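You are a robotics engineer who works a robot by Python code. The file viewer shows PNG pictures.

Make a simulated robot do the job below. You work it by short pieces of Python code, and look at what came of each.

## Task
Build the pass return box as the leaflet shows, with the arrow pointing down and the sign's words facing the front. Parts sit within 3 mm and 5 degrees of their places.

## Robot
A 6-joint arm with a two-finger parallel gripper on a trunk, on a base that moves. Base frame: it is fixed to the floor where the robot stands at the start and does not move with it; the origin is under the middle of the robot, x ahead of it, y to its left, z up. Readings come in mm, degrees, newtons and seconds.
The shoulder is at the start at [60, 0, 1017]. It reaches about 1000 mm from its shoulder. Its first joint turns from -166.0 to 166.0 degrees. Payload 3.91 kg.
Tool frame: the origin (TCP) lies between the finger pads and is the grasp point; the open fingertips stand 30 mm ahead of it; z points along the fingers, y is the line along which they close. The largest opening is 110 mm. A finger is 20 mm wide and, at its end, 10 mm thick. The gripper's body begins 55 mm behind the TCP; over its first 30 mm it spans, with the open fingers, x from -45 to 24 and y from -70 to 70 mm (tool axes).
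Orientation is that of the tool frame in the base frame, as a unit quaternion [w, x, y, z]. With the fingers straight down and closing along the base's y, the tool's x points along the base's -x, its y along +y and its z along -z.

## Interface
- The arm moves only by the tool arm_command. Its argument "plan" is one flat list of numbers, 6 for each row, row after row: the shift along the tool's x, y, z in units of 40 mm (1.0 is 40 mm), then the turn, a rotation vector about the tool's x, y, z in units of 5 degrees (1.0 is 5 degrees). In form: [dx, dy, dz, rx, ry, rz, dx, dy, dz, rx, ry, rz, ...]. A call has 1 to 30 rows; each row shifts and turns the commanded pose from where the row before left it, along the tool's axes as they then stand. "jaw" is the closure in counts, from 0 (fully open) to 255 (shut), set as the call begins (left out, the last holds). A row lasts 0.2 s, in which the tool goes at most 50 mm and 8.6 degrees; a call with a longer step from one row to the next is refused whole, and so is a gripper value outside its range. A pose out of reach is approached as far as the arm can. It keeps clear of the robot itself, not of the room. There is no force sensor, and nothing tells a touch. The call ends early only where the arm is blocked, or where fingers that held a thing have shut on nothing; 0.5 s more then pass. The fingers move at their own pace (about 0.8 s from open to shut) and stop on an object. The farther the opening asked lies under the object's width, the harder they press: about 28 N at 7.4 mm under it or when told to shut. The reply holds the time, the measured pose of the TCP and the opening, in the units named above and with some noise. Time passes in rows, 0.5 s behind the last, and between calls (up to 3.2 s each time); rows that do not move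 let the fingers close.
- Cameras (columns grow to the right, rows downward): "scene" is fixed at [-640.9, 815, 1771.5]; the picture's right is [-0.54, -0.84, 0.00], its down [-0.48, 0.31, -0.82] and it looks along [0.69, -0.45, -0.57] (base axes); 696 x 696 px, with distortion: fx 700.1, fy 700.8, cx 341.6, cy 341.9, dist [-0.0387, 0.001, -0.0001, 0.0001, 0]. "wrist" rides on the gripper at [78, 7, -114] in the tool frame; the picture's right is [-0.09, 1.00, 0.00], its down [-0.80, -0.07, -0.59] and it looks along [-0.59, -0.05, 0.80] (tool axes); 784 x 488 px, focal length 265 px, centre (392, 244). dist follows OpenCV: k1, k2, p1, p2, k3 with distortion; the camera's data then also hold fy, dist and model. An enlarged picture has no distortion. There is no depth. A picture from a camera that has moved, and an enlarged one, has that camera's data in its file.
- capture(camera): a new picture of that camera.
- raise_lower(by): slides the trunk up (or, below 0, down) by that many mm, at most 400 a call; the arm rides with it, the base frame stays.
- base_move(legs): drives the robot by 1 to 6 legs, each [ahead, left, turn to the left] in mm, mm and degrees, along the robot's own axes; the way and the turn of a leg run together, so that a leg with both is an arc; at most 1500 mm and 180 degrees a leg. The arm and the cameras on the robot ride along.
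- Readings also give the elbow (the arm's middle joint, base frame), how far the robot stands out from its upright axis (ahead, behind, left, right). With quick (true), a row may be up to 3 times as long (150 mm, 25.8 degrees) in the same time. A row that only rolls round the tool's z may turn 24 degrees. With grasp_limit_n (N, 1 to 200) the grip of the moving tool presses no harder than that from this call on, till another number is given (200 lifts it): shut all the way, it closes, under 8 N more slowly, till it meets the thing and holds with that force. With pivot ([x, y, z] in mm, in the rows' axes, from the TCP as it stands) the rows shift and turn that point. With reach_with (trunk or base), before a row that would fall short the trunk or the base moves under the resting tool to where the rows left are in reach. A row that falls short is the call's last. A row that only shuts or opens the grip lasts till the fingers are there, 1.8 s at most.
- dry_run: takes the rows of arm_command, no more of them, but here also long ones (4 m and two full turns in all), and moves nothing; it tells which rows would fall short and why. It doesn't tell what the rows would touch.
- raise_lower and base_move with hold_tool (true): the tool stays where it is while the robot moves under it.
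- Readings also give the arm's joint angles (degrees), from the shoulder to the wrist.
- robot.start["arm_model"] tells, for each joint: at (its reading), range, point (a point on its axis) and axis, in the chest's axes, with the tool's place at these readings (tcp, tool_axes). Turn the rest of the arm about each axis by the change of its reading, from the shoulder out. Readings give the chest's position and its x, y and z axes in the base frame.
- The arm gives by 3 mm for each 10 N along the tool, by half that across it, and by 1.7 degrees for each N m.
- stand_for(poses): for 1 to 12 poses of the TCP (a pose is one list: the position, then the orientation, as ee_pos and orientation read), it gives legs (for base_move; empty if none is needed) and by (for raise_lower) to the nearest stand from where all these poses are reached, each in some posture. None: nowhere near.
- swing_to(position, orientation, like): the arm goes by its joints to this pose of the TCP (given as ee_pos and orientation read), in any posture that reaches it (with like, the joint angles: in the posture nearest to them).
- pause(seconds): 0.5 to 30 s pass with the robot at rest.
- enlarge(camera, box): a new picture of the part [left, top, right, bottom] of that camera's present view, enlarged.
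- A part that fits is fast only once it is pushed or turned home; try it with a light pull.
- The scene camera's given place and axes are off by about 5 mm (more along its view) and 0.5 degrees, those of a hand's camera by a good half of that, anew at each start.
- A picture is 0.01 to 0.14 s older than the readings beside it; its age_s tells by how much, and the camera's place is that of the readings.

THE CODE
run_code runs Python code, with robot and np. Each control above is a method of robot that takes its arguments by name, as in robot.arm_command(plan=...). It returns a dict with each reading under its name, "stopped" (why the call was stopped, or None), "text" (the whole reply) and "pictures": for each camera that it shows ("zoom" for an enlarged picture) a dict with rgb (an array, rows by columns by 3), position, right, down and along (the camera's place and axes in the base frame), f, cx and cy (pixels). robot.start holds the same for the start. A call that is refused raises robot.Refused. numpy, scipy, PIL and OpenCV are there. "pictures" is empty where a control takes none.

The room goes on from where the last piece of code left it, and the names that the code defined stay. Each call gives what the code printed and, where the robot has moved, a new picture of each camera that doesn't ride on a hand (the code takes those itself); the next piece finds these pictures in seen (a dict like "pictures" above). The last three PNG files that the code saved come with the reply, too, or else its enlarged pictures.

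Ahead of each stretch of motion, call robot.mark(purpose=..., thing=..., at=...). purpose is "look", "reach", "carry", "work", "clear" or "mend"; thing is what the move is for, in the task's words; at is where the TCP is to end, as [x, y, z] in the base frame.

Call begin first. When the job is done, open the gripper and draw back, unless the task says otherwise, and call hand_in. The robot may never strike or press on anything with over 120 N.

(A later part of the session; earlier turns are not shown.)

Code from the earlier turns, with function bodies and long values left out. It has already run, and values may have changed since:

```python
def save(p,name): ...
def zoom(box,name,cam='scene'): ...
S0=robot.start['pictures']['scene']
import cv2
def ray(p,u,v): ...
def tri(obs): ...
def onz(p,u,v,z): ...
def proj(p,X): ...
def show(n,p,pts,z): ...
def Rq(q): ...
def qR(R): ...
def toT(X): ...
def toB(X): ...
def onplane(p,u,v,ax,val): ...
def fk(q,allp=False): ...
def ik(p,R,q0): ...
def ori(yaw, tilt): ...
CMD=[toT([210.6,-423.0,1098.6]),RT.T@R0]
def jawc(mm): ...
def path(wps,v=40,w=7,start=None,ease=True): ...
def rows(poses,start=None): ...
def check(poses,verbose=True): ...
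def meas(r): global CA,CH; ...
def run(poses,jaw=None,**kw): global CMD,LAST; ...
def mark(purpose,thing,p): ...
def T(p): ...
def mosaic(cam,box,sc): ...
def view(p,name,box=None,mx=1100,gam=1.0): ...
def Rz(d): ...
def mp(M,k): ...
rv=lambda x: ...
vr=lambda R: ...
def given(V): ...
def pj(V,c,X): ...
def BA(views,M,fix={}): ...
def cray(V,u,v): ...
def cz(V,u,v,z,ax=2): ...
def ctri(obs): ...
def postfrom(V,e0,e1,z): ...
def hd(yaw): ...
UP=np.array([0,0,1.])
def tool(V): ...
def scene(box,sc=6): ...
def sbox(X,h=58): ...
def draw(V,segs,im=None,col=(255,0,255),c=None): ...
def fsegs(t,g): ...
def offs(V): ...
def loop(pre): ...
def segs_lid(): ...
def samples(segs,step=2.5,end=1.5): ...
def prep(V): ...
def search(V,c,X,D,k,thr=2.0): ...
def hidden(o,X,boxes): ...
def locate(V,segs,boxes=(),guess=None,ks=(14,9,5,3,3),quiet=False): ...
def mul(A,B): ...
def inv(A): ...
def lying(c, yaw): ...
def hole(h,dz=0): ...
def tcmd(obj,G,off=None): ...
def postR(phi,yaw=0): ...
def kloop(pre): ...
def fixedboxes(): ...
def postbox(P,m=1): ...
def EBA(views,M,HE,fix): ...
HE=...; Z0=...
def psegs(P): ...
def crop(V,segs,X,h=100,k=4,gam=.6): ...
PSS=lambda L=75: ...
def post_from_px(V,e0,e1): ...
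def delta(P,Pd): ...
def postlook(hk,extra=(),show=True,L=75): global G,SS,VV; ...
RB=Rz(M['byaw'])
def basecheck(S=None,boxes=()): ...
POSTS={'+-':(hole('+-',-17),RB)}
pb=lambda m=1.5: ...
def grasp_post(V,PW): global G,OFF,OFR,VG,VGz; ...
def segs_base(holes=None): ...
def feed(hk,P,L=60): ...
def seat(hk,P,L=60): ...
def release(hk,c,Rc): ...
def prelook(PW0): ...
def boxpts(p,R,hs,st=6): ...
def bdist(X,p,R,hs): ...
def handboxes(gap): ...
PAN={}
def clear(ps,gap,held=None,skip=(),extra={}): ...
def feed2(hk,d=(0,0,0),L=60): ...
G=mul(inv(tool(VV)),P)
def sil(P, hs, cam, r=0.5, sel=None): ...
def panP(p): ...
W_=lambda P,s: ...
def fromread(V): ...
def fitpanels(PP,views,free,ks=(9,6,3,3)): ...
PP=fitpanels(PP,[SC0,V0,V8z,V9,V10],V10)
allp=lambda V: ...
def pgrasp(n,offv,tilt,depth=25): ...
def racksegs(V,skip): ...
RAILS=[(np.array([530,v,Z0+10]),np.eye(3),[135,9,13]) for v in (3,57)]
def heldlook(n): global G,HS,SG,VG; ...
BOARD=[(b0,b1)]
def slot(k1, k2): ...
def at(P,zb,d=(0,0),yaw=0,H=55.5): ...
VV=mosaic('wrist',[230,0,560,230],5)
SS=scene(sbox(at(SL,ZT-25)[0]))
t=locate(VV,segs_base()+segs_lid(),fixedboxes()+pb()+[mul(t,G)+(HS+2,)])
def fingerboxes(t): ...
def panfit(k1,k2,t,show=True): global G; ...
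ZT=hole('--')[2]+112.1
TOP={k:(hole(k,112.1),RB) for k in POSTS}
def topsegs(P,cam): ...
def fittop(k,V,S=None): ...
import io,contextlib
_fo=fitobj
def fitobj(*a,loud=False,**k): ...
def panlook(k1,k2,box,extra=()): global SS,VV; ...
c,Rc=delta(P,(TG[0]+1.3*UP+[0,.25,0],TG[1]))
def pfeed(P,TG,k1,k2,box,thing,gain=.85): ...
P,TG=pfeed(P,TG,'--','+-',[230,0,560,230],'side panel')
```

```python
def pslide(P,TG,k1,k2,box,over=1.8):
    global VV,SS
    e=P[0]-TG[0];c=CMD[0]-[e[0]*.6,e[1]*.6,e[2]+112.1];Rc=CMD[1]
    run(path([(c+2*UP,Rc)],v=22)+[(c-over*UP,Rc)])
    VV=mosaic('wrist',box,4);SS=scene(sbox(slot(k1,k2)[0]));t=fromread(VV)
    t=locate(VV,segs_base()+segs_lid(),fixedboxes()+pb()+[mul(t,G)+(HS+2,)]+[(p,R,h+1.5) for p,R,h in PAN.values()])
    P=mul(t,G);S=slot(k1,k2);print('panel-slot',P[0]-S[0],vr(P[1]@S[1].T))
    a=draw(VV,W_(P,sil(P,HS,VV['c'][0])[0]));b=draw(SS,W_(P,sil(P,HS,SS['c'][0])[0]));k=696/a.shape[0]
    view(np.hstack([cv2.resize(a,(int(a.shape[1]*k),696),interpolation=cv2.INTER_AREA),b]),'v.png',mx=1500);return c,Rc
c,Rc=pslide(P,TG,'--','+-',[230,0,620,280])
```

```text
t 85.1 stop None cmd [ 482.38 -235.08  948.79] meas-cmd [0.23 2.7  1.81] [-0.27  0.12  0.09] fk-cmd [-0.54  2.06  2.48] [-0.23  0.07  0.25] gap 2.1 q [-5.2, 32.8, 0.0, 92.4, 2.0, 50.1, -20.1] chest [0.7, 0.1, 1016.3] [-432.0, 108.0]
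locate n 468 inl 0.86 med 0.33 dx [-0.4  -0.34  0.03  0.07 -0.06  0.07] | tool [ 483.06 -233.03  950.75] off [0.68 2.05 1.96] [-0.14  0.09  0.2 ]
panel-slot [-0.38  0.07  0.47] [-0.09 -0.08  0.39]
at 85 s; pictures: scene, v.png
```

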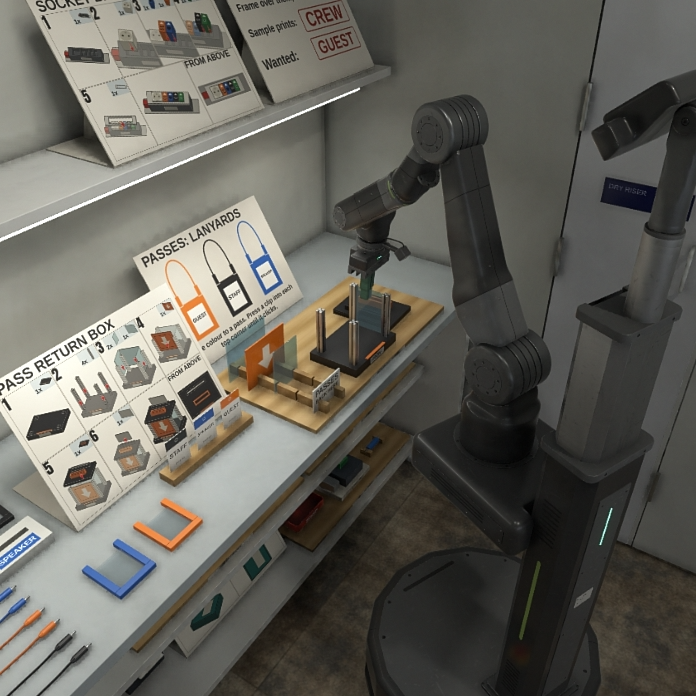

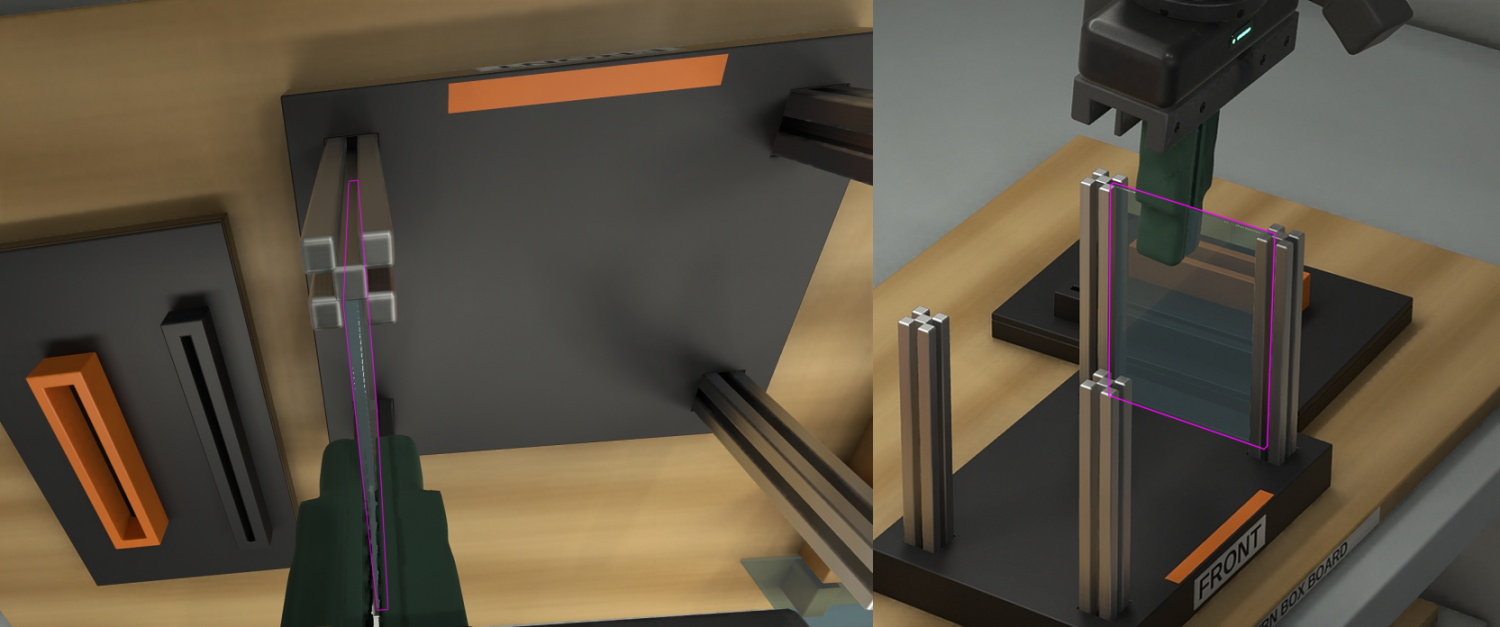

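```python
def prelease(name,k1,k2,thing,jaw=26):
    mark('clear',thing,CMD[0]+50*UP);run([tuple(CMD)],jaw=jaw);S=slot(k1,k2);BUILT[name]=(S[0],S[1],HS.copy())
BUILT={}
prelease('right','--','+-','side panel')
OR=(np.array([1.0,2.0,-.9]),rv([-.4,.08,.05]))
g=pgrasp('s1',9,-5);gc=(g[0]-OR[0],OR[1].T@g[1]);c=CMD[0].copy()
ps=path([(c+[0,0,38],CMD[1]),(c+[8,45,58],ori(165,-5)),(gc[0]+[-4,-45,72],ori(98,-5)),(gc[0]+[0,0,34],gc[1]),gc],v=42,w=8);check(ps,False);clear(ps,26,extra=BUILT)
mark('reach','side panel',g[0]);run(ps)
def racklook(n):
    V=mosaic('wrist',[60,0,724,290],3);fromread(V);t=locate(V,racksegs(V,None)+BOARD,RAILS);print('tool-goal',t[0]-g[0],vr(t[1]@g[1].T));view(draw(V,racksegs(V,None)),'v.png');return V
V=racklook('s1')
```

```text
t 85.9 stop None cmd [ 482.38 -235.08  948.79] meas-cmd [ 0.59  2.54 -0.69] [-0.27  0.12  0.21] fk-cmd [-0.59  2.93 -0.42] [-0.17  0.26  0.24] gap 26.0 q [-5.3, 33.1, 0.0, 92.5, 2.0, 49.9, -20.0] chest [1.0, -0.0, 1016.0] [-432.0, 108.0]
15 every row is in reach
{'post+-': (16.4, 'f1', 0), 'post--': (37.4, 'f1', 0), 'post++': (27.1, 'f1', 7), 'front': (25.4, 'f1', 13), 's1': (10.3, 'f2', 13), 'right': (9.6, 'f1', 0)}
t 90.1 stop None cmd [529.82  20.68 928.7 ] meas-cmd [ 0.29  0.65 -1.  ] [-0.32  0.28 -0.05] fk-cmd [-0.51  0.31 -0.65] [-0.26  0.22 -0.12] gap 26.0 q [-39.3, 37.2, 0.0, 91.2, -5.8, 53.2, 109.4] chest [0.6, 1.1, 1016.8] [-432.0, 108.0]
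locate n 514 inl 0.94 med 0.2 dx [-0.38 -0.42  0.23  0.02 -0.13 -0.  ] | tool [530.81  21.96 927.82] off [ 0.99  1.28 -0.88] [-0.27  0.07 -0.12]
tool-goal [-0.01 -0.72  0.02] [ 0.13 -0.01 -0.17]
at 90 s; pictures: scene, v.png
```

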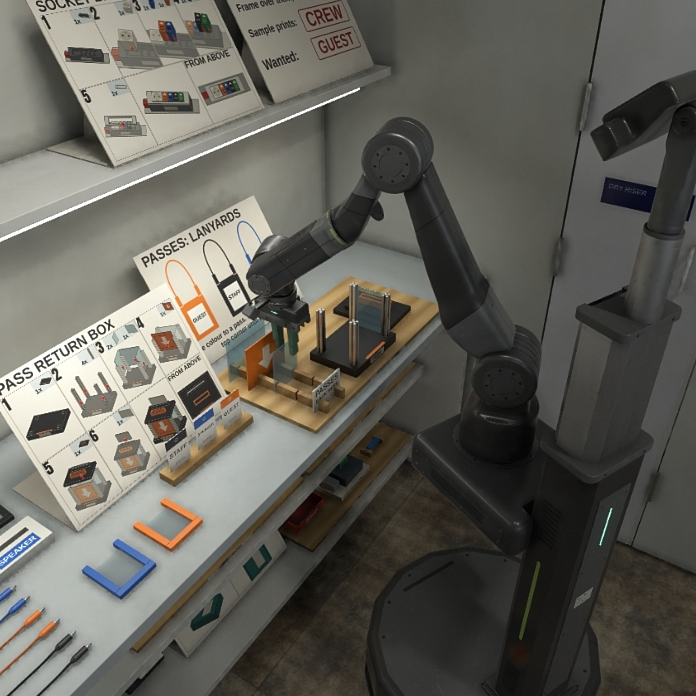

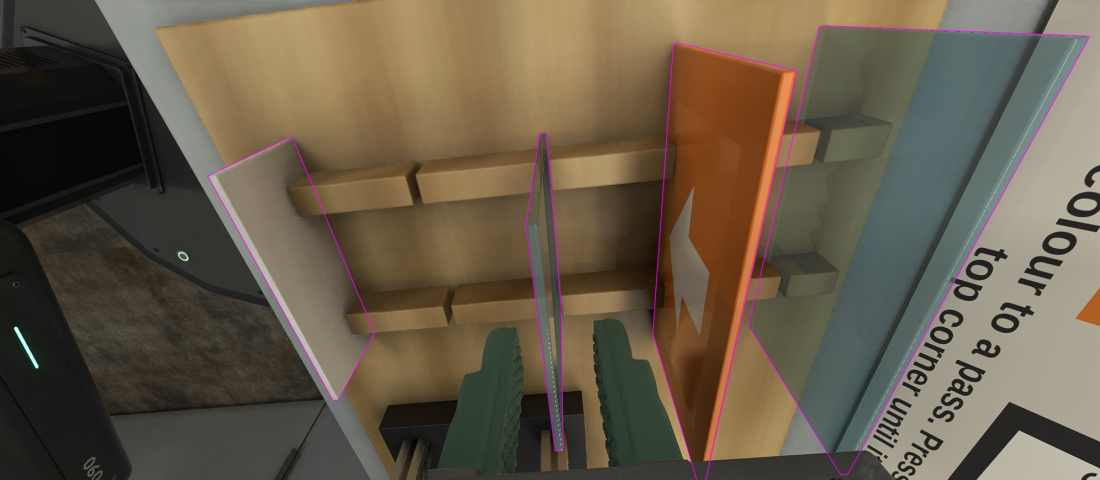

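```python
run([tuple(CMD)],jaw=0);PW=heldlook('s1');OFF,OFR=offs(VG);del PAN['s1']
OD=(np.array([1.0,2.0,-.5]),rv([-.08,0.13,0.]));SL=slot('-+','++')
ps=[(CMD[0]+6*UP,CMD[1])];ps+=path([tcmd(at(PW,Z0+40),G),tcmd(at(PW,910,(-10,-8),18),G),tcmd(at(PW,966,(-36,-60),56),G),tcmd(at(SL,964,(3,12),-6),G,OD),tcmd(at(SL,ZT+6),G,OD)],v=42,w=8,start=ps[0])+[tcmd(at(SL,ZT+2.3),G,OD)];check(ps,False)
clear(ps,3,(G[0],G[1],HS),extra=BUILT);print([mul(p,G)[0].round(1) for p in ps])
```

```text
t 90.9 stop None cmd [529.82  20.68 928.7 ] meas-cmd [ 1.01  2.52 -3.4 ] [-0.23  0.34 -0.05] fk-cmd [-0.74  1.1  -1.47] [-0.29  0.31 -0.12] gap 2.5 q [-39.4, 37.3, 0.0, 91.2, -5.8, 53.2, 109.5] chest [0.6, 1.1, 1016.8] [-432.0, 108.0]
locate n 357 inl 0.97 med 0.21 dx [-0.65 -0.59  1.65  0.02 -0.16 -0.08] | tool [530.83  22.67 927.08] off [ 1.01  1.99 -1.62] [-0.31  0.18 -0.13]
G [13.89  0.07 58.79] normal in tool [ 0.02 57.3   0.05]
16 every row is in reach
{'post-+': (1.8, 'held', 15), 'post++': (2.0, 'held', 15), 'front': (36.9, 'f1', 0)}
[array([530. ,  29.8, 875. ]), array([530. ,  29.8, 897.3]), array([527.9,  28.4, 934.6]), array([523.7,  25.2, 954.1]), array([519.1,  20.8, 970.3]), array([514.1,  13.4, 986.7]), array([ 508.8,    3.6, 1001.4]), array([ 503.3,   -8.1, 1013.4]), array([ 497.9,  -20.7, 1021.2]), array([ 492.7,  -33.6, 1023.1]), array([ 487.8,  -47.5, 1022.8]), array([ 483.1,  -62.2, 1022. ]), array([ 478.6,  -77.4, 1020.7]), array([ 475.6,  -88.8, 1015.9]), array([ 474.1,  -95. , 1008.6]), array([ 474.1,  -95. , 1004.9])]
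at 91 s; pictures: scene, g.png
```

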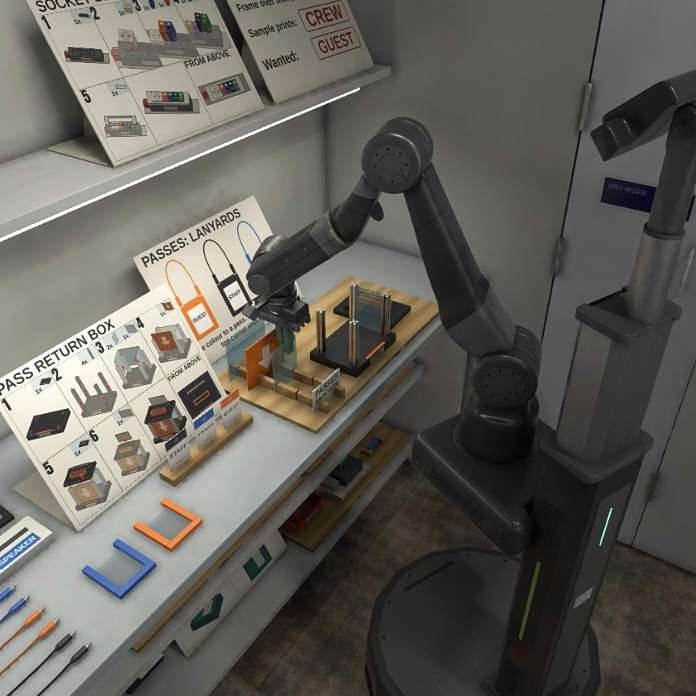

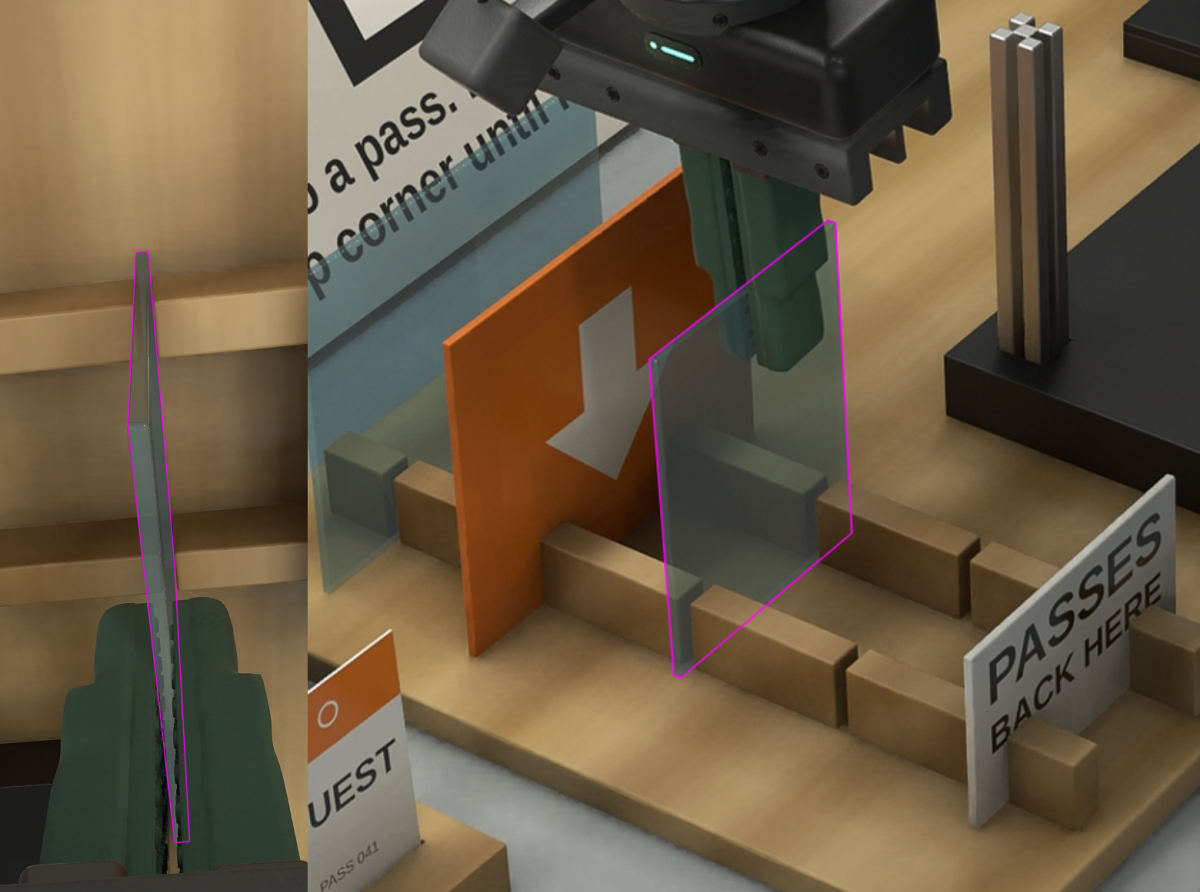

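```python
ps[-1]=(ps[-1][0]+.4*UP,ps[-1][1])
mark('carry','side panel',ps[-1][0]-115*UP);run(ps)
BOXL=[180,0,510,230]
P,TG=panlook('-+','++',BOXL);P,TG=panfit('-+','++',tool(VV))
```

```text
t 94.5 stop None cmd [ 482.76  -95.31 1065.08] meas-cmd [0.7  1.79 0.82] [-0.08  0.22 -0.02] fk-cmd [-0.82  1.13  0.16] [-0.14  0.04 -0.09] gap 2.0 q [-23.4, 18.6, 0.0, 91.6, 0.0, 64.8, -0.1] chest [0.0, 1.2, 1016.6] [-432.0, 108.0]
locate n 426 inl 0.91 med 0.22 dx [-1.52 -0.22 -1.47 -0.06 -0.17 -0.03] | tool [ 482.92  -93.97 1064.33] off [ 0.17  1.34 -0.75] [-0.08 -0.   -0.02]
top -+ [-0.13 -0.09 -0.  ] -0.09
top ++ [-0.26 -0.26 -0.  ] -0.52
span 89.88
corner err (lat,along,z) [-0.67  0.25  1.98]
corner err (lat,along,z) [-0.62  0.25  2.11]
rot [-0.09  0.01  0.04]
top -+ [-0.13 -0.09 -0.  ] -0.09
top ++ [-0.27 -0.28 -0.  ] -0.41
span 89.87
corner err (lat,along,z) [-0.66  0.22  1.84]
corner err (lat,along,z) [-0.59  0.22  1.9 ]
rot [-0.04  0.    0.05]
at 95 s; pictures: scene, v.png
```

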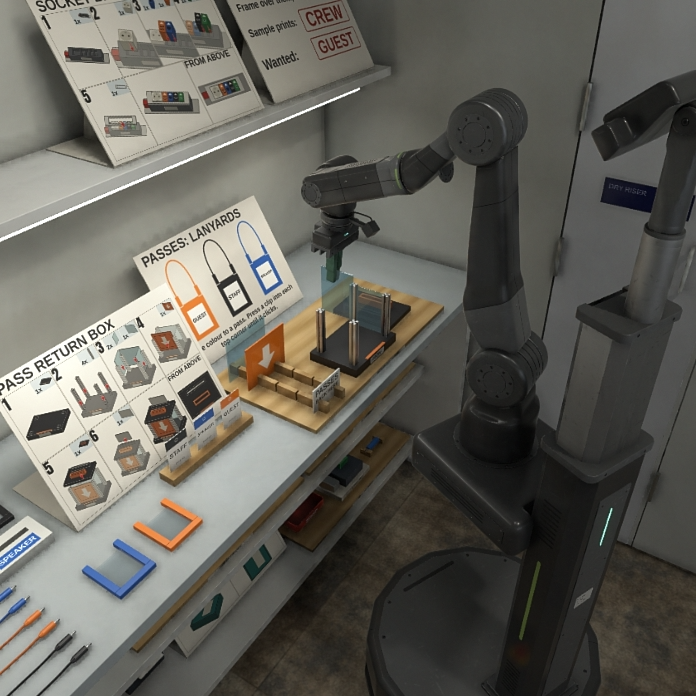

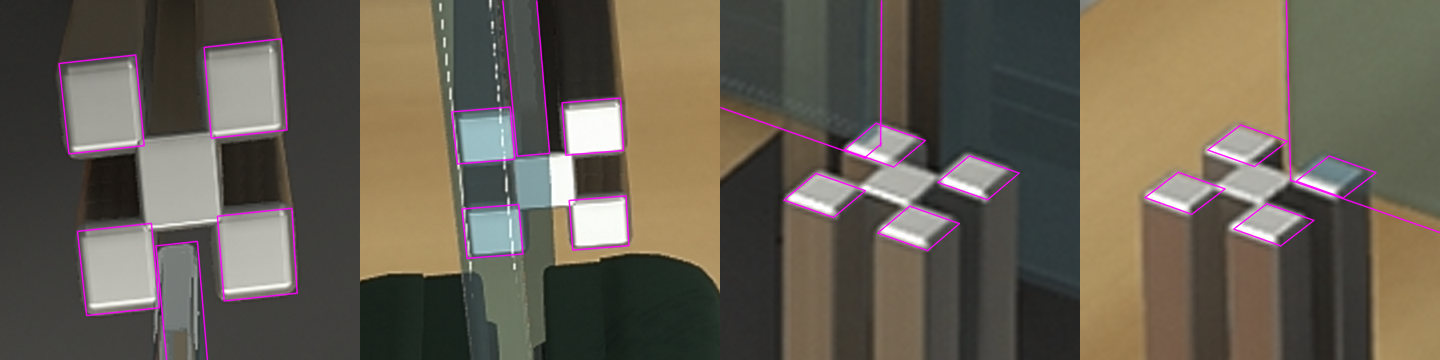

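```python
G_=G
P,TG=pfeed(P,TG,'-+','++',BOXL,'side panel',gain=.7)
slip=np.linalg.norm(G[0]-G_[0]);print('slip',slip)
```

```text
t 95.6 stop None cmd [ 482.94  -94.88 1056.21] meas-cmd [-0.26  1.58 -1.01] [-0.12 -0.   -0.14] fk-cmd [-1.41  1.44 -0.3 ] [-0.13  0.14 -0.09] gap 2.0 q [-23.5, 19.2, 0.0, 92.5, 0.0, 63.4, 0.0] chest [0.0, 1.2, 1016.6] [-432.0, 108.0]
locate n 416 inl 0.92 med 0.21 dx [-0.46 -0.74  0.36  0.05 -0.02 -0.03] | tool [ 482.81  -93.47 1055.41] off [-0.13  1.4  -0.8 ] [-0.08  0.05 -0.08]
top -+ [-0.14 -0.03 -0.  ] 0.01
top ++ [-0.15 -0.15 -0.  ] -0.03
span 90.0
corner err (lat,along,z) [-0.18  0.29 -6.74]
corner err (lat,along,z) [-0.23  0.29 -6.7 ]
rot [-0.03  0.01 -0.03]
slip 0.36036598216918
at 96 s; pictures: scene, v.png
```

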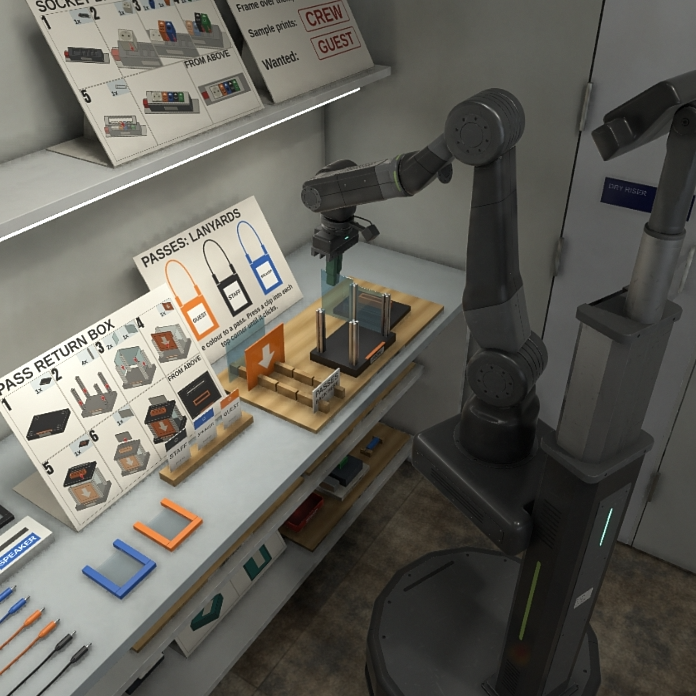

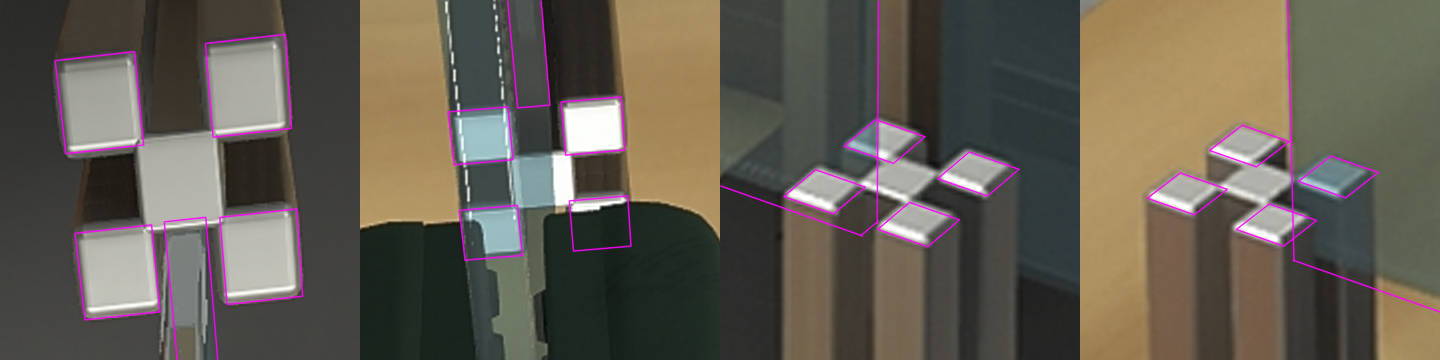

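```python
c,Rc=pslide(P,TG,'-+','++',[120,0,510,280])
for tilt,off in [(-10,12),(-8,15),(-8,20),(-5,25),(-12,8),(-15,0),(-12,4)]:
    R=ori(90,tilt);cam=(R@HE[0],R@HE[1]);print(tilt,off,[pj(dict(f=265.2,cx=392,cy=244),cam,[0,off+v,-118])[1].round(1) for v in (73,66,62,-62,-67)])
```

```text
t 97.4 stop None cmd [483.13 -94.76 949.03] meas-cmd [0.16 2.84 0.77] [-0.35  0.05 -0.03] fk-cmd [-0.75  1.3   0.68] [-0.34  0.14 -0.1 ] gap 2.0 q [-23.6, 28.6, 0.0, 100.3, -0.3, 46.2, 0.3] chest [-0.2, 1.1, 1016.8] [-432.0, 108.0]
locate n 380 inl 0.87 med 0.17 dx [-0.49 -0.91 -0.3   0.07 -0.1   0.06] | tool [483.39 -93.09 949.46] off [0.25 1.67 0.44] [-0.23  0.03 -0.11]
panel-slot [ 0.13 -0.06 -0.57] [-0.16 -0.04 -0.14]
-10 12 [-4.0, 11.6, 20.0, 187.3, 191.6]
-8 15 [-1.8, 13.5, 21.8, 189.3, 193.6]
-8 20 [-13.3, 2.7, 11.4, 184.7, 189.3]
-5 25 [-10.4, 5.1, 13.5, 187.0, 191.6]
-12 8 [-3.8, 11.9, 20.5, 186.0, 190.2]
-15 0 [1.6, 17.2, 25.6, 185.6, 189.6]
-12 4 [5.3, 20.5, 28.7, 189.4, 193.5]
at 97 s; pictures: scene, v.png
```

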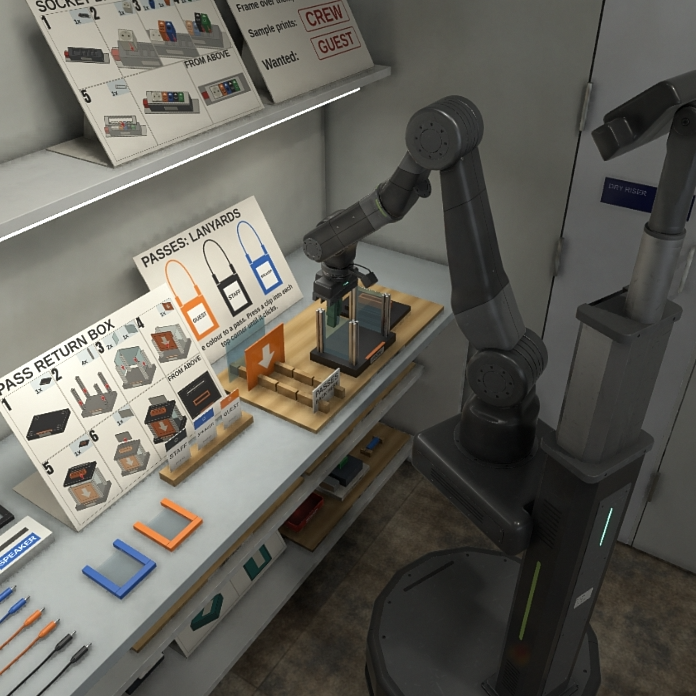

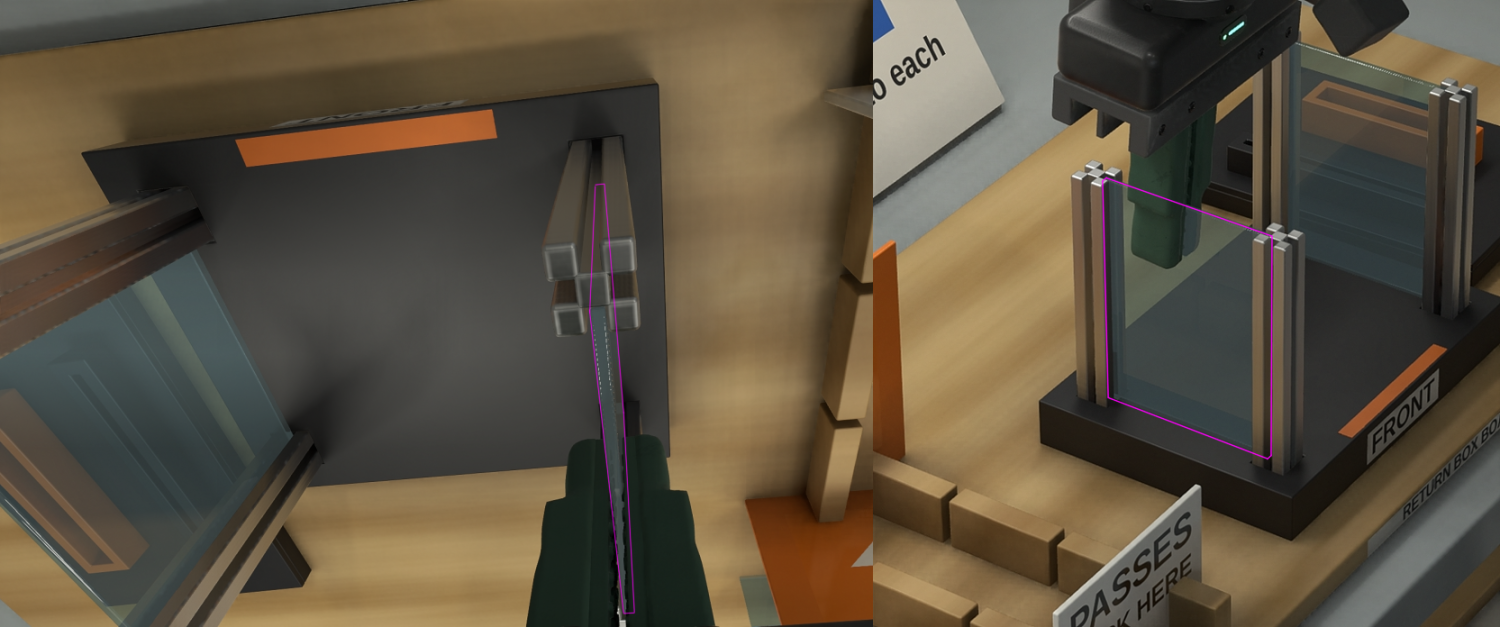

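```python
ZL=scene([0,280,240,520],2.9);b=cz(ZL,657,334,805);print('leaflet',b,cz(ZL,485,13,b[1],1),cz(ZL,206,695,815))
prelease('left','-+','++','side panel')
OR=(np.array([1.0,1.6,-.9]),rv([-.3,.1,-.05]))
g=pgrasp('back',2,-14);gc=(g[0]-OR[0],OR[1].T@g[1]);c=CMD[0].copy()
ps=path([(c+[0,0,36],CMD[1]),(c+[38,28,50],ori(160,-7)),(gc[0]+[-18,-14,58],ori(98,-13)),(gc[0]+[0,0,33],gc[1]),gc],v=42,w=8);check(ps,False);clear(ps,26,extra=BUILT);view(ZL,'s.png',mx=400)
```

```text
leaflet [624.11 127.84 805.  ] [ 757.15  127.84 1045.98] [615.67 557.37 815.  ]
t 98.4 stop None cmd [483.13 -94.76 949.03] meas-cmd [ 1.56  1.56 -0.63] [-0.3   0.27 -0.14] fk-cmd [-0.98  1.3  -0.47] [-0.34  0.14 -0.1 ] gap 26.2 q [-23.6, 28.7, 0.0, 100.4, -0.3, 46.0, 0.3] chest [0.1, 1.3, 1016.6] [-432.0, 108.0]
15 every row is in reach
{'post-+': (37.3, 'f1', 0), 'post++': (16.6, 'f1', 0), 'back': (10.4, 'f2', 13), 'front': (27.3, 'f2', 14), 'left': (10.0, 'f1', 0)}
at 98 s; pictures: scene, s.png
```

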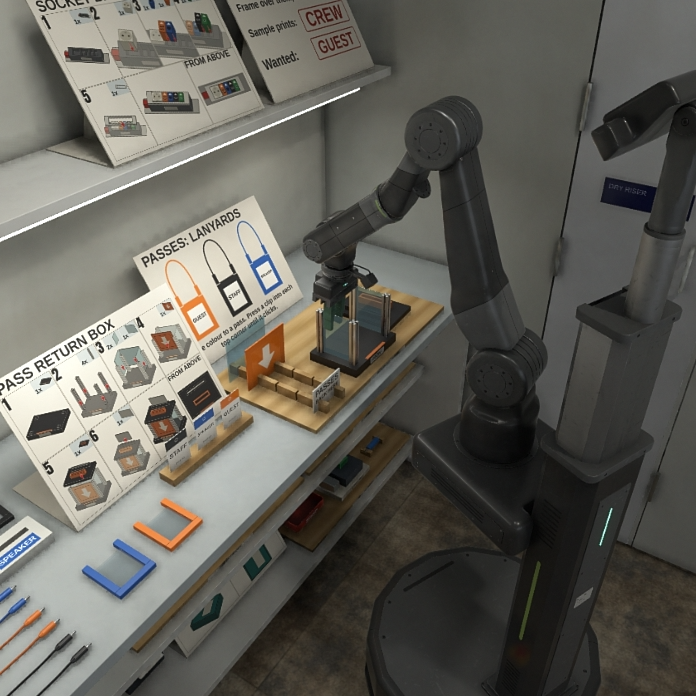

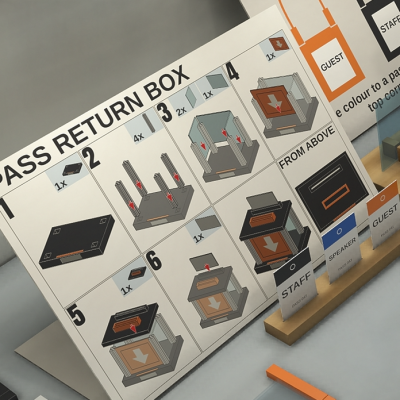

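```python
mark('reach','back panel',g[0]);run(ps)
V=racklook('back');e=tool(V)[0]-g[0]
if abs(e[0])>.6: run([(CMD[0]-[e[0],0,0],CMD[1])])
run([tuple(CMD)],jaw=0)
def heldlook(n):
    global G,HS,VG,SG
    VG=mosaic('wrist',[60,0,560,290],4);fromread(VG);p=PP[n].copy();p[3]=0;P,HS=panP(p)
    t=locate(VG,racksegs(VG,n)+BOARD,RAILS+[(P[0],P[1],HS+1)])
    SG=scene(sbox(P[0]))
    sw=sil(P,HS,VG['c'][0])[0];ss=sil(P,HS,SG['c'][0])[0]
    P=fitobj(P,[(VG,sw),(SG,ss)],sig=(1,.4,.1,.05,.7,.5),ks=(6,4,3),boxes=RAILS+fingerboxes(t)+[PAN[k] for k in PAN if k!=n],loud=True)
    G=mul(inv(t),P);print('G',G[0],'normal in tool',np.degrees(G[1][:,0]))
    a=draw(VG,W_(P,sw));b=draw(SG,W_(P,ss));view(np.hstack([a[:,1128:1528],cv2.resize(b,(1160,1160))]),'g.png',mx=1000)
    return P
PW=heldlook('back');OFF,OFR=offs(VG);del PAN['back']
OD=(np.array([.6,1.5,-.6]),rv([-.1,0.1,0.]));SL=slot('++','+-')
ps=[(CMD[0]+6*UP,CMD[1])];ps+=path([tcmd(at(PW,Z0+38),G),tcmd(at(PW,905,(-6,-55)),G),tcmd(at(PW,960,(-55,-140)),G),tcmd(at(SL,963,(18,8)),G,OD),tcmd(at(SL,ZT+6),G,OD)],v=40,w=8,start=ps[0])+[tcmd(at(SL,ZT+2.7),G,OD)];check(ps)
clear(ps,3,(G[0],G[1],HS),extra=BUILT)
```

```text
t 101.8 stop None cmd [640.07  27.06 928.7 ] meas-cmd [ 0.77  1.78 -1.7 ] [-0.06  0.16  0.13] fk-cmd [-0.94  0.8  -1.4 ] [-0.03  0.07  0.14] gap 26.2 q [-39.9, 49.5, 0.0, 70.3, -14.6, 64.8, 113.0] chest [0.5, 1.1, 1016.4] [-432.0, 108.0]
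locate n 320 inl 0.98 med 0.24 dx [ 0.35 -0.27  0.75  0.04 -0.23 -0.04] | tool [641.9   29.02 927.24] off [ 1.83  1.95 -1.46] [-0.07 -0.11  0.1 ]
tool-goal [ 0.83  0.35 -0.56] [ 0.23 -0.21  0.15]
t 102.2 stop None cmd [639.24  27.06 928.7 ] meas-cmd [ 0.9   2.42 -1.5 ] [-0.06  0.16  0.13] fk-cmd [-0.93  1.65 -0.41] [ 0.01 -0.02  0.26] gap 26.2 q [-40.0, 49.3, 0.0, 70.5, -14.6, 64.7, 113.0] chest [0.4, 1.0, 1016.3] [-432.0, 108.0]
t 103.4 stop None cmd [639.24  27.06 928.7 ] meas-cmd [ 0.02  0.95 -2.4 ] [-0.06  0.18  0.29] fk-cmd [-1.52  0.44 -0.9 ] [-0.02  0.07  0.16] gap 2.4 q [-39.9, 49.3, 0.0, 70.6, -14.6, 64.7, 113.0] chest [0.5, 1.0, 1016.3] [-432.0, 108.0]
locate n 204 inl 1.0 med 0.31 dx [-0.22  0.44  1.28  0.01 -0.18 -0.12] | tool [640.36  28.56 927.58] off [ 1.13  1.49 -1.12] [-0.08 -0.13  0.15]
fit dx [-0.31  0.04 -0.03 -0.01 -0.3   0.07] sd [0.08 0.07 0.09 0.05 0.05 0.08] [[-0.0, 0.0, 0.0, 0.2], [0.5, -0.2, 0.2, -0.1, 0.1]]
G [16.44  0.17 58.07] normal in tool [-0.15 57.3  -0.04]
[639.  27. 935.] [-40.  49.   0.  70. -14.  66. 113.] 0.0
[639.  27. 955.] [-40.  47.   0.  69. -14.  68. 112.] 0.0
[638.  16. 988.] [-39.  45.   0.  68. -14.  72. 110.] 0.0
[ 635.  -12. 1010.] [-36.  43.   0.  68. -14.  73. 107.] 0.0
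[ 630.  -40. 1032.] [-34.  41.   0.  68. -14.  75. 104.] 0.0
[ 617.  -67. 1054.] [-31.  38.   0.  69. -14.  76. 101.] 0.0
[ 599.  -93. 1071.] [-29.  35.   0.  71. -14.  76.  99.] 0.0
[ 577. -121. 1078.] [-26.  32.   0.  74. -14.  75.  96.] 0.0
[ 552. -148. 1079.] [-23.  29.   0.  78. -14.  73.  93.] 0.0
[ 530. -163. 1077.] [-21.  27.   0.  82. -14.  71.  92.] 0.0
[ 519. -167. 1069.] [-20.  26.   0.  84. -15.  69.  92.] 0.0
[ 519. -167. 1066.] [-20.  26.   0.  85. -15.  69.  92.] 0.0
12 every row is in reach
{'post+-': (2.3, 'held', 11), 'post++': (2.5, 'held', 11), 'front': (35.0, 'held', 5), 'right': (4.8, 'held', 11), 'left': (6.0, 'held', 11), 'leaf': (33.3, 'held', 0), 'shelf': (18.2, 'wrist', 5)}
at 103 s; pictures: scene, v.png, g.png
```

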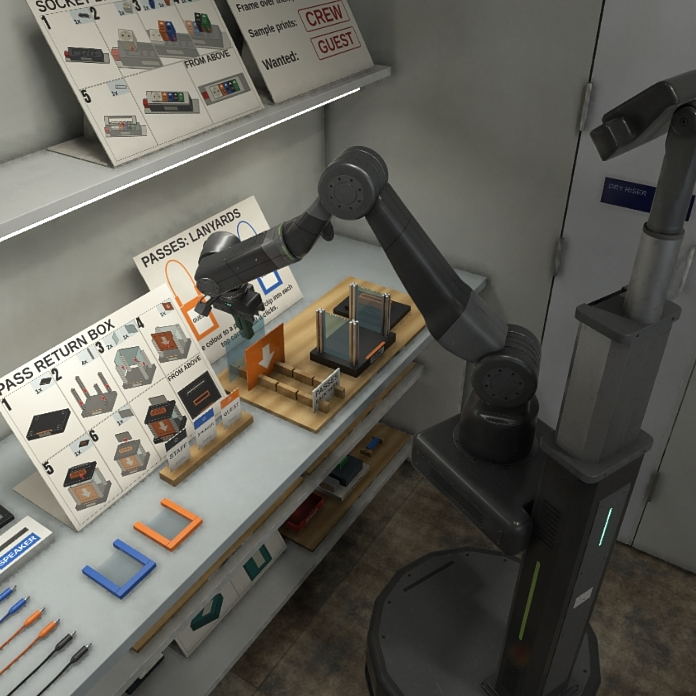

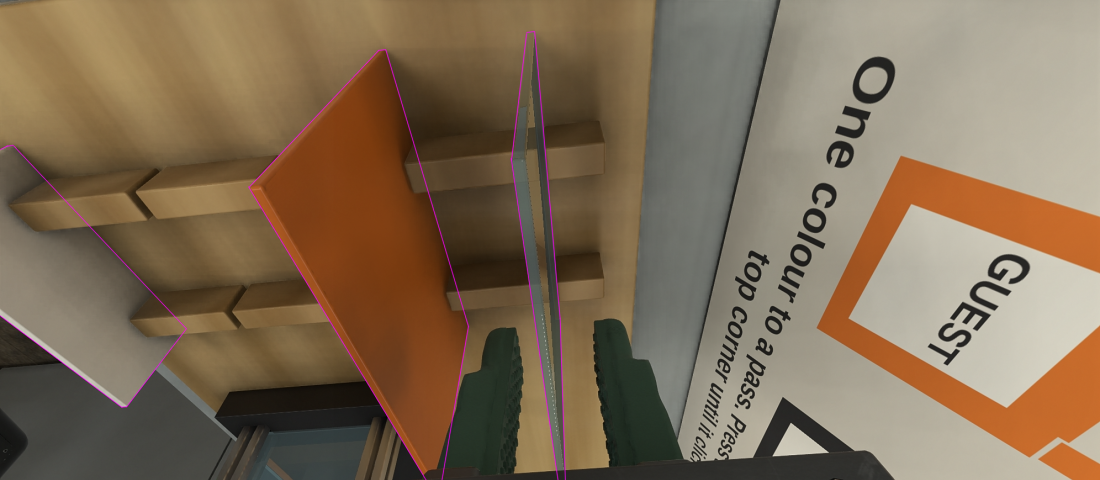

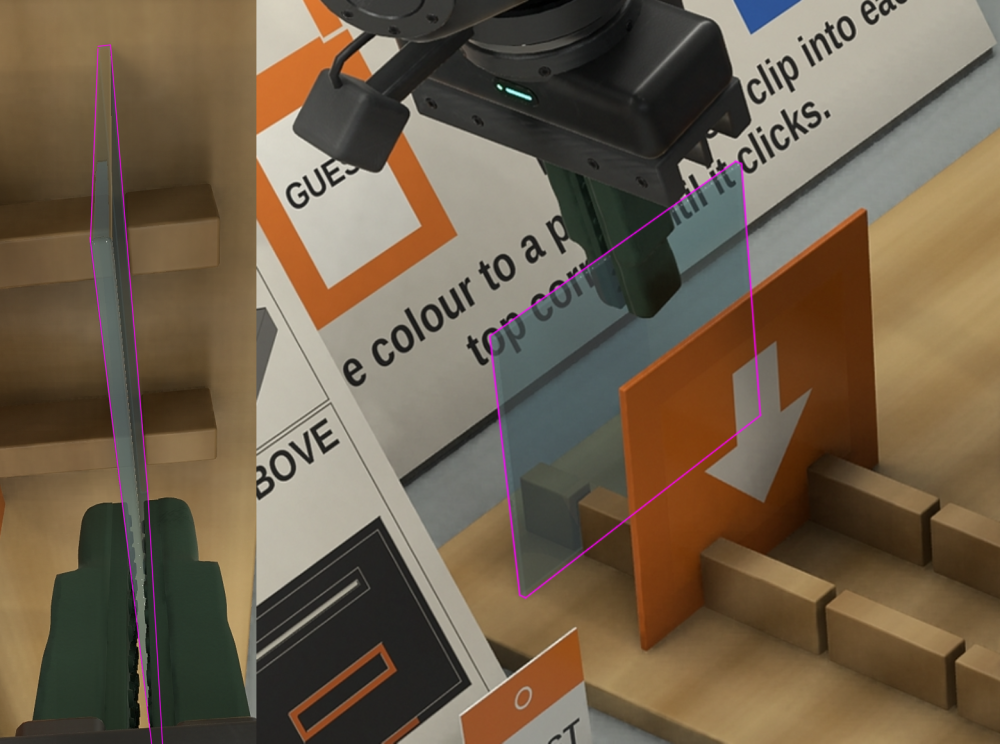

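```python
ZS=scene([0,0,500,500],1.392);save(ZS,'s.png')
ps=[(CMD[0]+6*UP,CMD[1])];ps+=path([tcmd(at(PW,Z0+38),G),tcmd(at(PW,876,(-8,-75)),G),tcmd(at(PW,915,(-42,-150)),G),tcmd(at(SL,961,(40,14)),G),tcmd(at(SL,961,(10,3)),G,OD),tcmd(at(SL,ZT+6),G,OD)],v=36,w=8,start=ps[0])+[tcmd(at(SL,ZT+2.7),G,OD)];check(ps,False)
clear(ps,3,(G[0],G[1],HS),extra=BUILT);print([(mul(p,G)[0]-55.5*UP).round() for p in ps])
def sp(u,v):
    o,d=ray(S0,u,v);q=proj({k:(toB(ZS[k]) if k in('position','right','down','along') else ZS[k]) for k in ('position','right','down','along','f','cx','cy')},o+d*1000);return q
wl=cz(ZS,*sp(327,231),805);print(wl);sb=cz(ZS,*sp(0,163),wl[0],0);print(sb,cz(ZS,*sp(392,68),sb[2]))
```

```text
13 every row is in reach
{'post+-': (2.3, 'held', 12), 'post++': (2.5, 'held', 12), 'front': (22.9, 'held', 6), 'right': (4.8, 'held', 12), 'left': (6.0, 'held', 12), 'leaf': (33.3, 'held', 0)}
[array([640.,  29., 819.]), array([640.,  29., 837.]), array([638.,  15., 862.]), array([635., -17., 869.]), array([631., -49., 878.]), array([622., -78., 891.]), array([ 608., -105.,  904.]), array([ 593., -126.,  923.]), array([ 577., -140.,  949.]), array([ 552., -154.,  962.]), array([ 529., -162.,  962.]), array([ 519., -165.,  953.]), array([ 519., -165.,  950.])]
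[ 906.87 -690.49  805.  ]
[ 906.87  335.66 1349.12] [ 657.88 -635.78 1349.12]
at 103 s; pictures: scene, s.png
```

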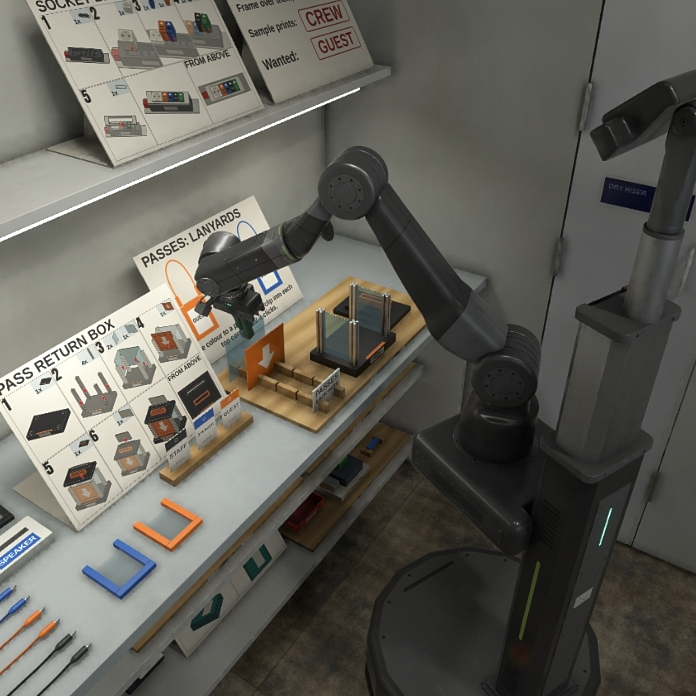

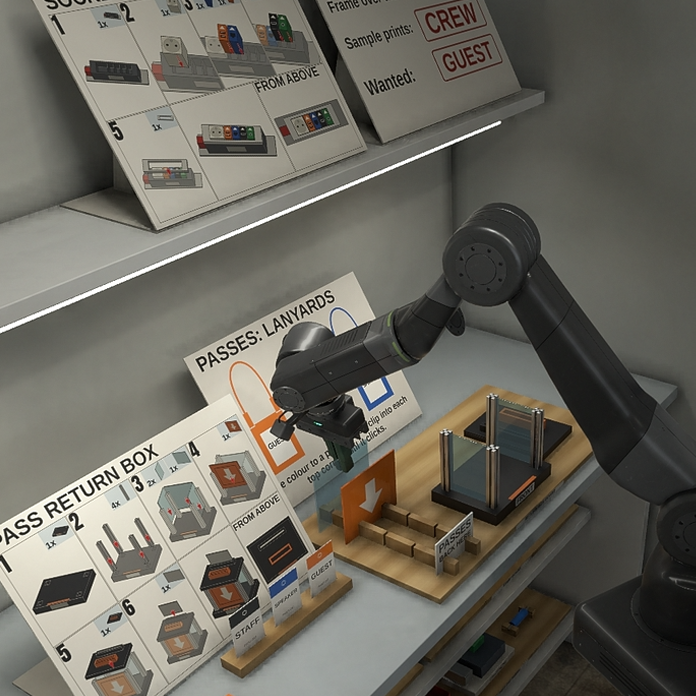

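```python
mark('carry','back panel',ps[-1][0]-115*UP);run(ps)
def others(): return [(p,R,h+1.5) for p,R,h in list(PAN.values())+list(BUILT.values())]
def panlook(k1,k2,box,extra=()):
    global VV,SS
    VV=mosaic('wrist',box,5);SS=scene(sbox(at(slot(k1,k2),ZT-25)[0]));t=fromread(VV)
    t=locate(VV,segs_base()+segs_lid(),fixedboxes()+pb()+[mul(t,G)+(HS+2,)]+[(p,R,h+1.5) for p,R,h in PAN.values()])
    return panfit(k1,k2,t)
BOXB=[220,0,510,240]
P,TG=panlook('++','+-',BOXB);view(draw(VV,segs_base()+segs_lid()),'w.png',mx=900)
```

```text
t 106.4 stop None cmd [ 518.77 -167.07 1065.73] meas-cmd [ 0.79  2.96 -0.13] [-0.03  0.01  0.1 ] fk-cmd [-1.    1.64  0.2 ] [-0.04 -0.01 -0.02] gap 2.3 q [-20.4, 26.1, 0.0, 84.9, -14.7, 68.8, 92.0] chest [1.3, 0.4, 1016.9] [-432.0, 108.0]
locate n 365 inl 1.0 med 0.13 dx [-0.77 -0.36 -0.19 -0.01 -0.12 -0.01] | tool [ 519.55 -165.14 1064.94] off [ 0.78  1.93 -0.79] [-0.06 -0.08  0.05]
top ++ [-0.22 -0.07 -0.  ] -0.06
top +- [-0.06  0.11 -0.  ] -0.76
span 139.82
corner err (lat,along,z) [0.31 0.58 3.42]
corner err (lat,along,z) [0.37 0.58 3.19]
rot [ 0.1  -0.07  0.03]
at 106 s; pictures: scene, v.png, w.png
```

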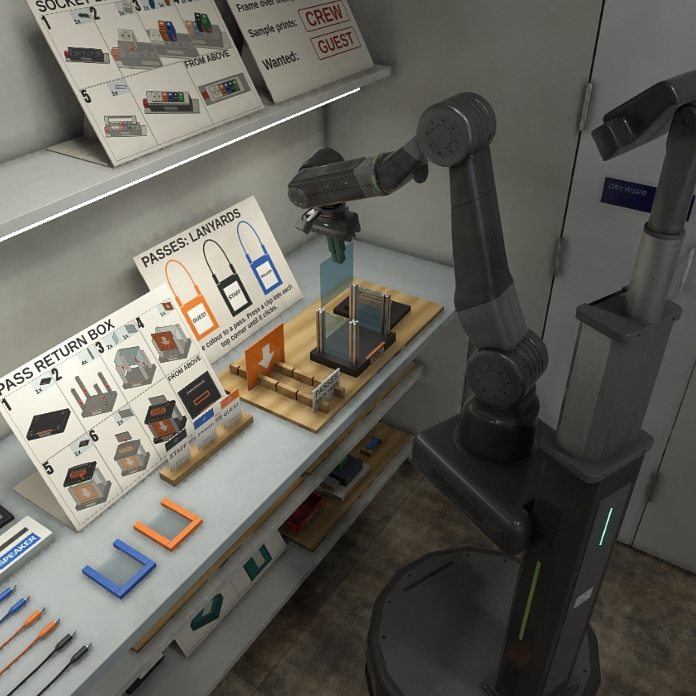

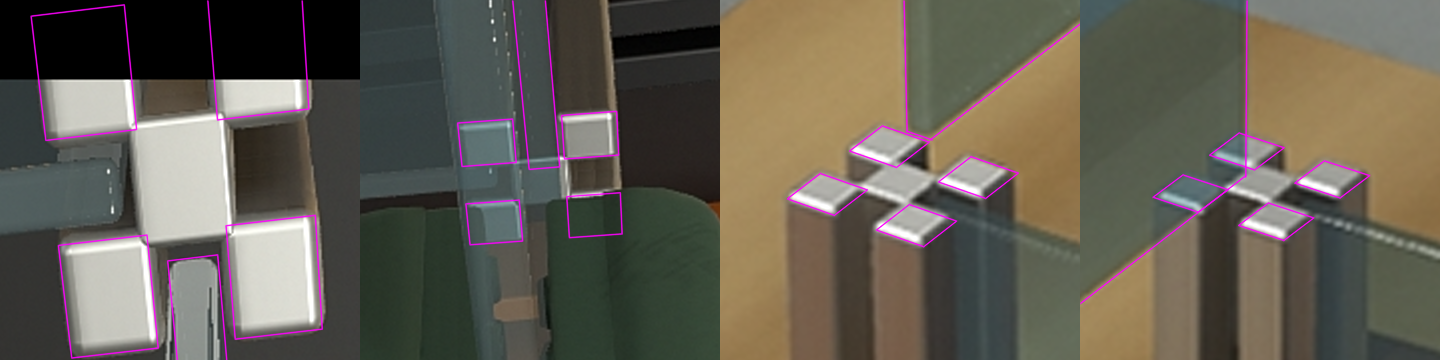

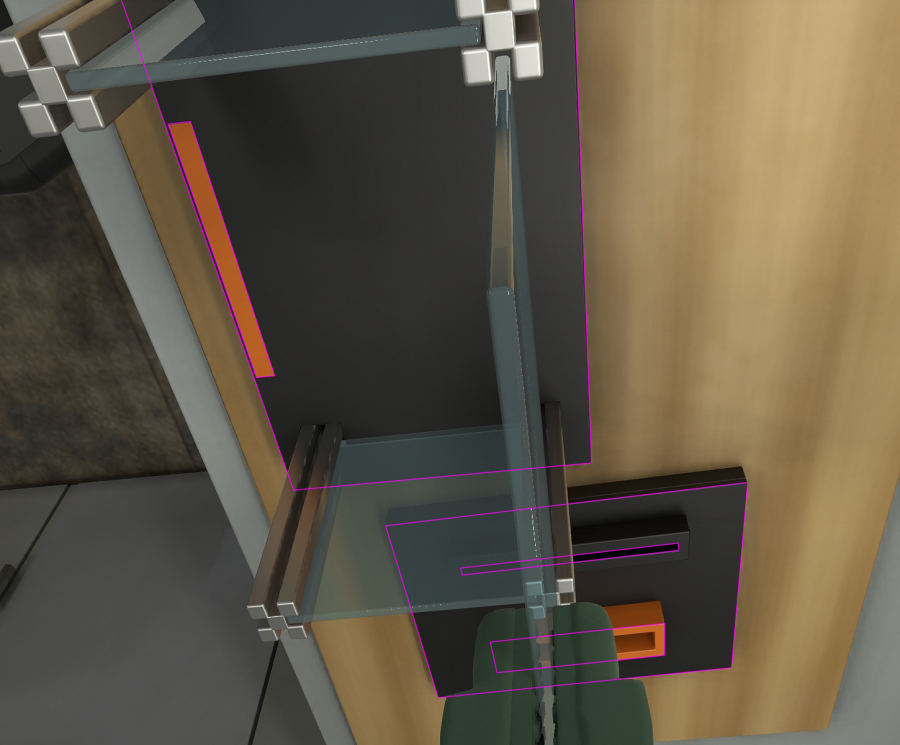

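```python
G_=G
P,TG=pfeed(P,TG,'++','+-',BOXB,'back panel',gain=.8)
print('slip',G[0]-G_[0])
```

```text
t 107.5 stop None cmd [ 518.55 -167.46 1055.43] meas-cmd [ 0.41  0.   -2.13] [0.   0.17 0.08] fk-cmd [-0.76  1.99 -0.61] [-0.07  0.05  0.04] gap 2.3 q [-20.4, 26.8, 0.0, 85.9, -14.9, 67.2, 92.4] chest [1.3, 0.3, 1016.9] [-432.0, 108.0]
locate n 363 inl 0.99 med 0.14 dx [-0.26  0.28  0.02 -0.01 -0.16 -0.02] | tool [ 519.38 -165.86 1053.8 ] off [ 0.83  1.6  -1.63] [-0.05 -0.04  0.05]
top ++ [-0.19 -0.07  0.  ] -0.13
top +- [-0.12  0.08 -0.  ] -0.25
span 139.84
corner err (lat,along,z) [ 0.    0.1  -7.25]
corner err (lat,along,z) [ 0.23  0.1  -7.6 ]
rot [ 0.15 -0.    0.1 ]
slip [ 0.06  0.01 -0.44]
at 108 s; pictures: scene, v.png
```

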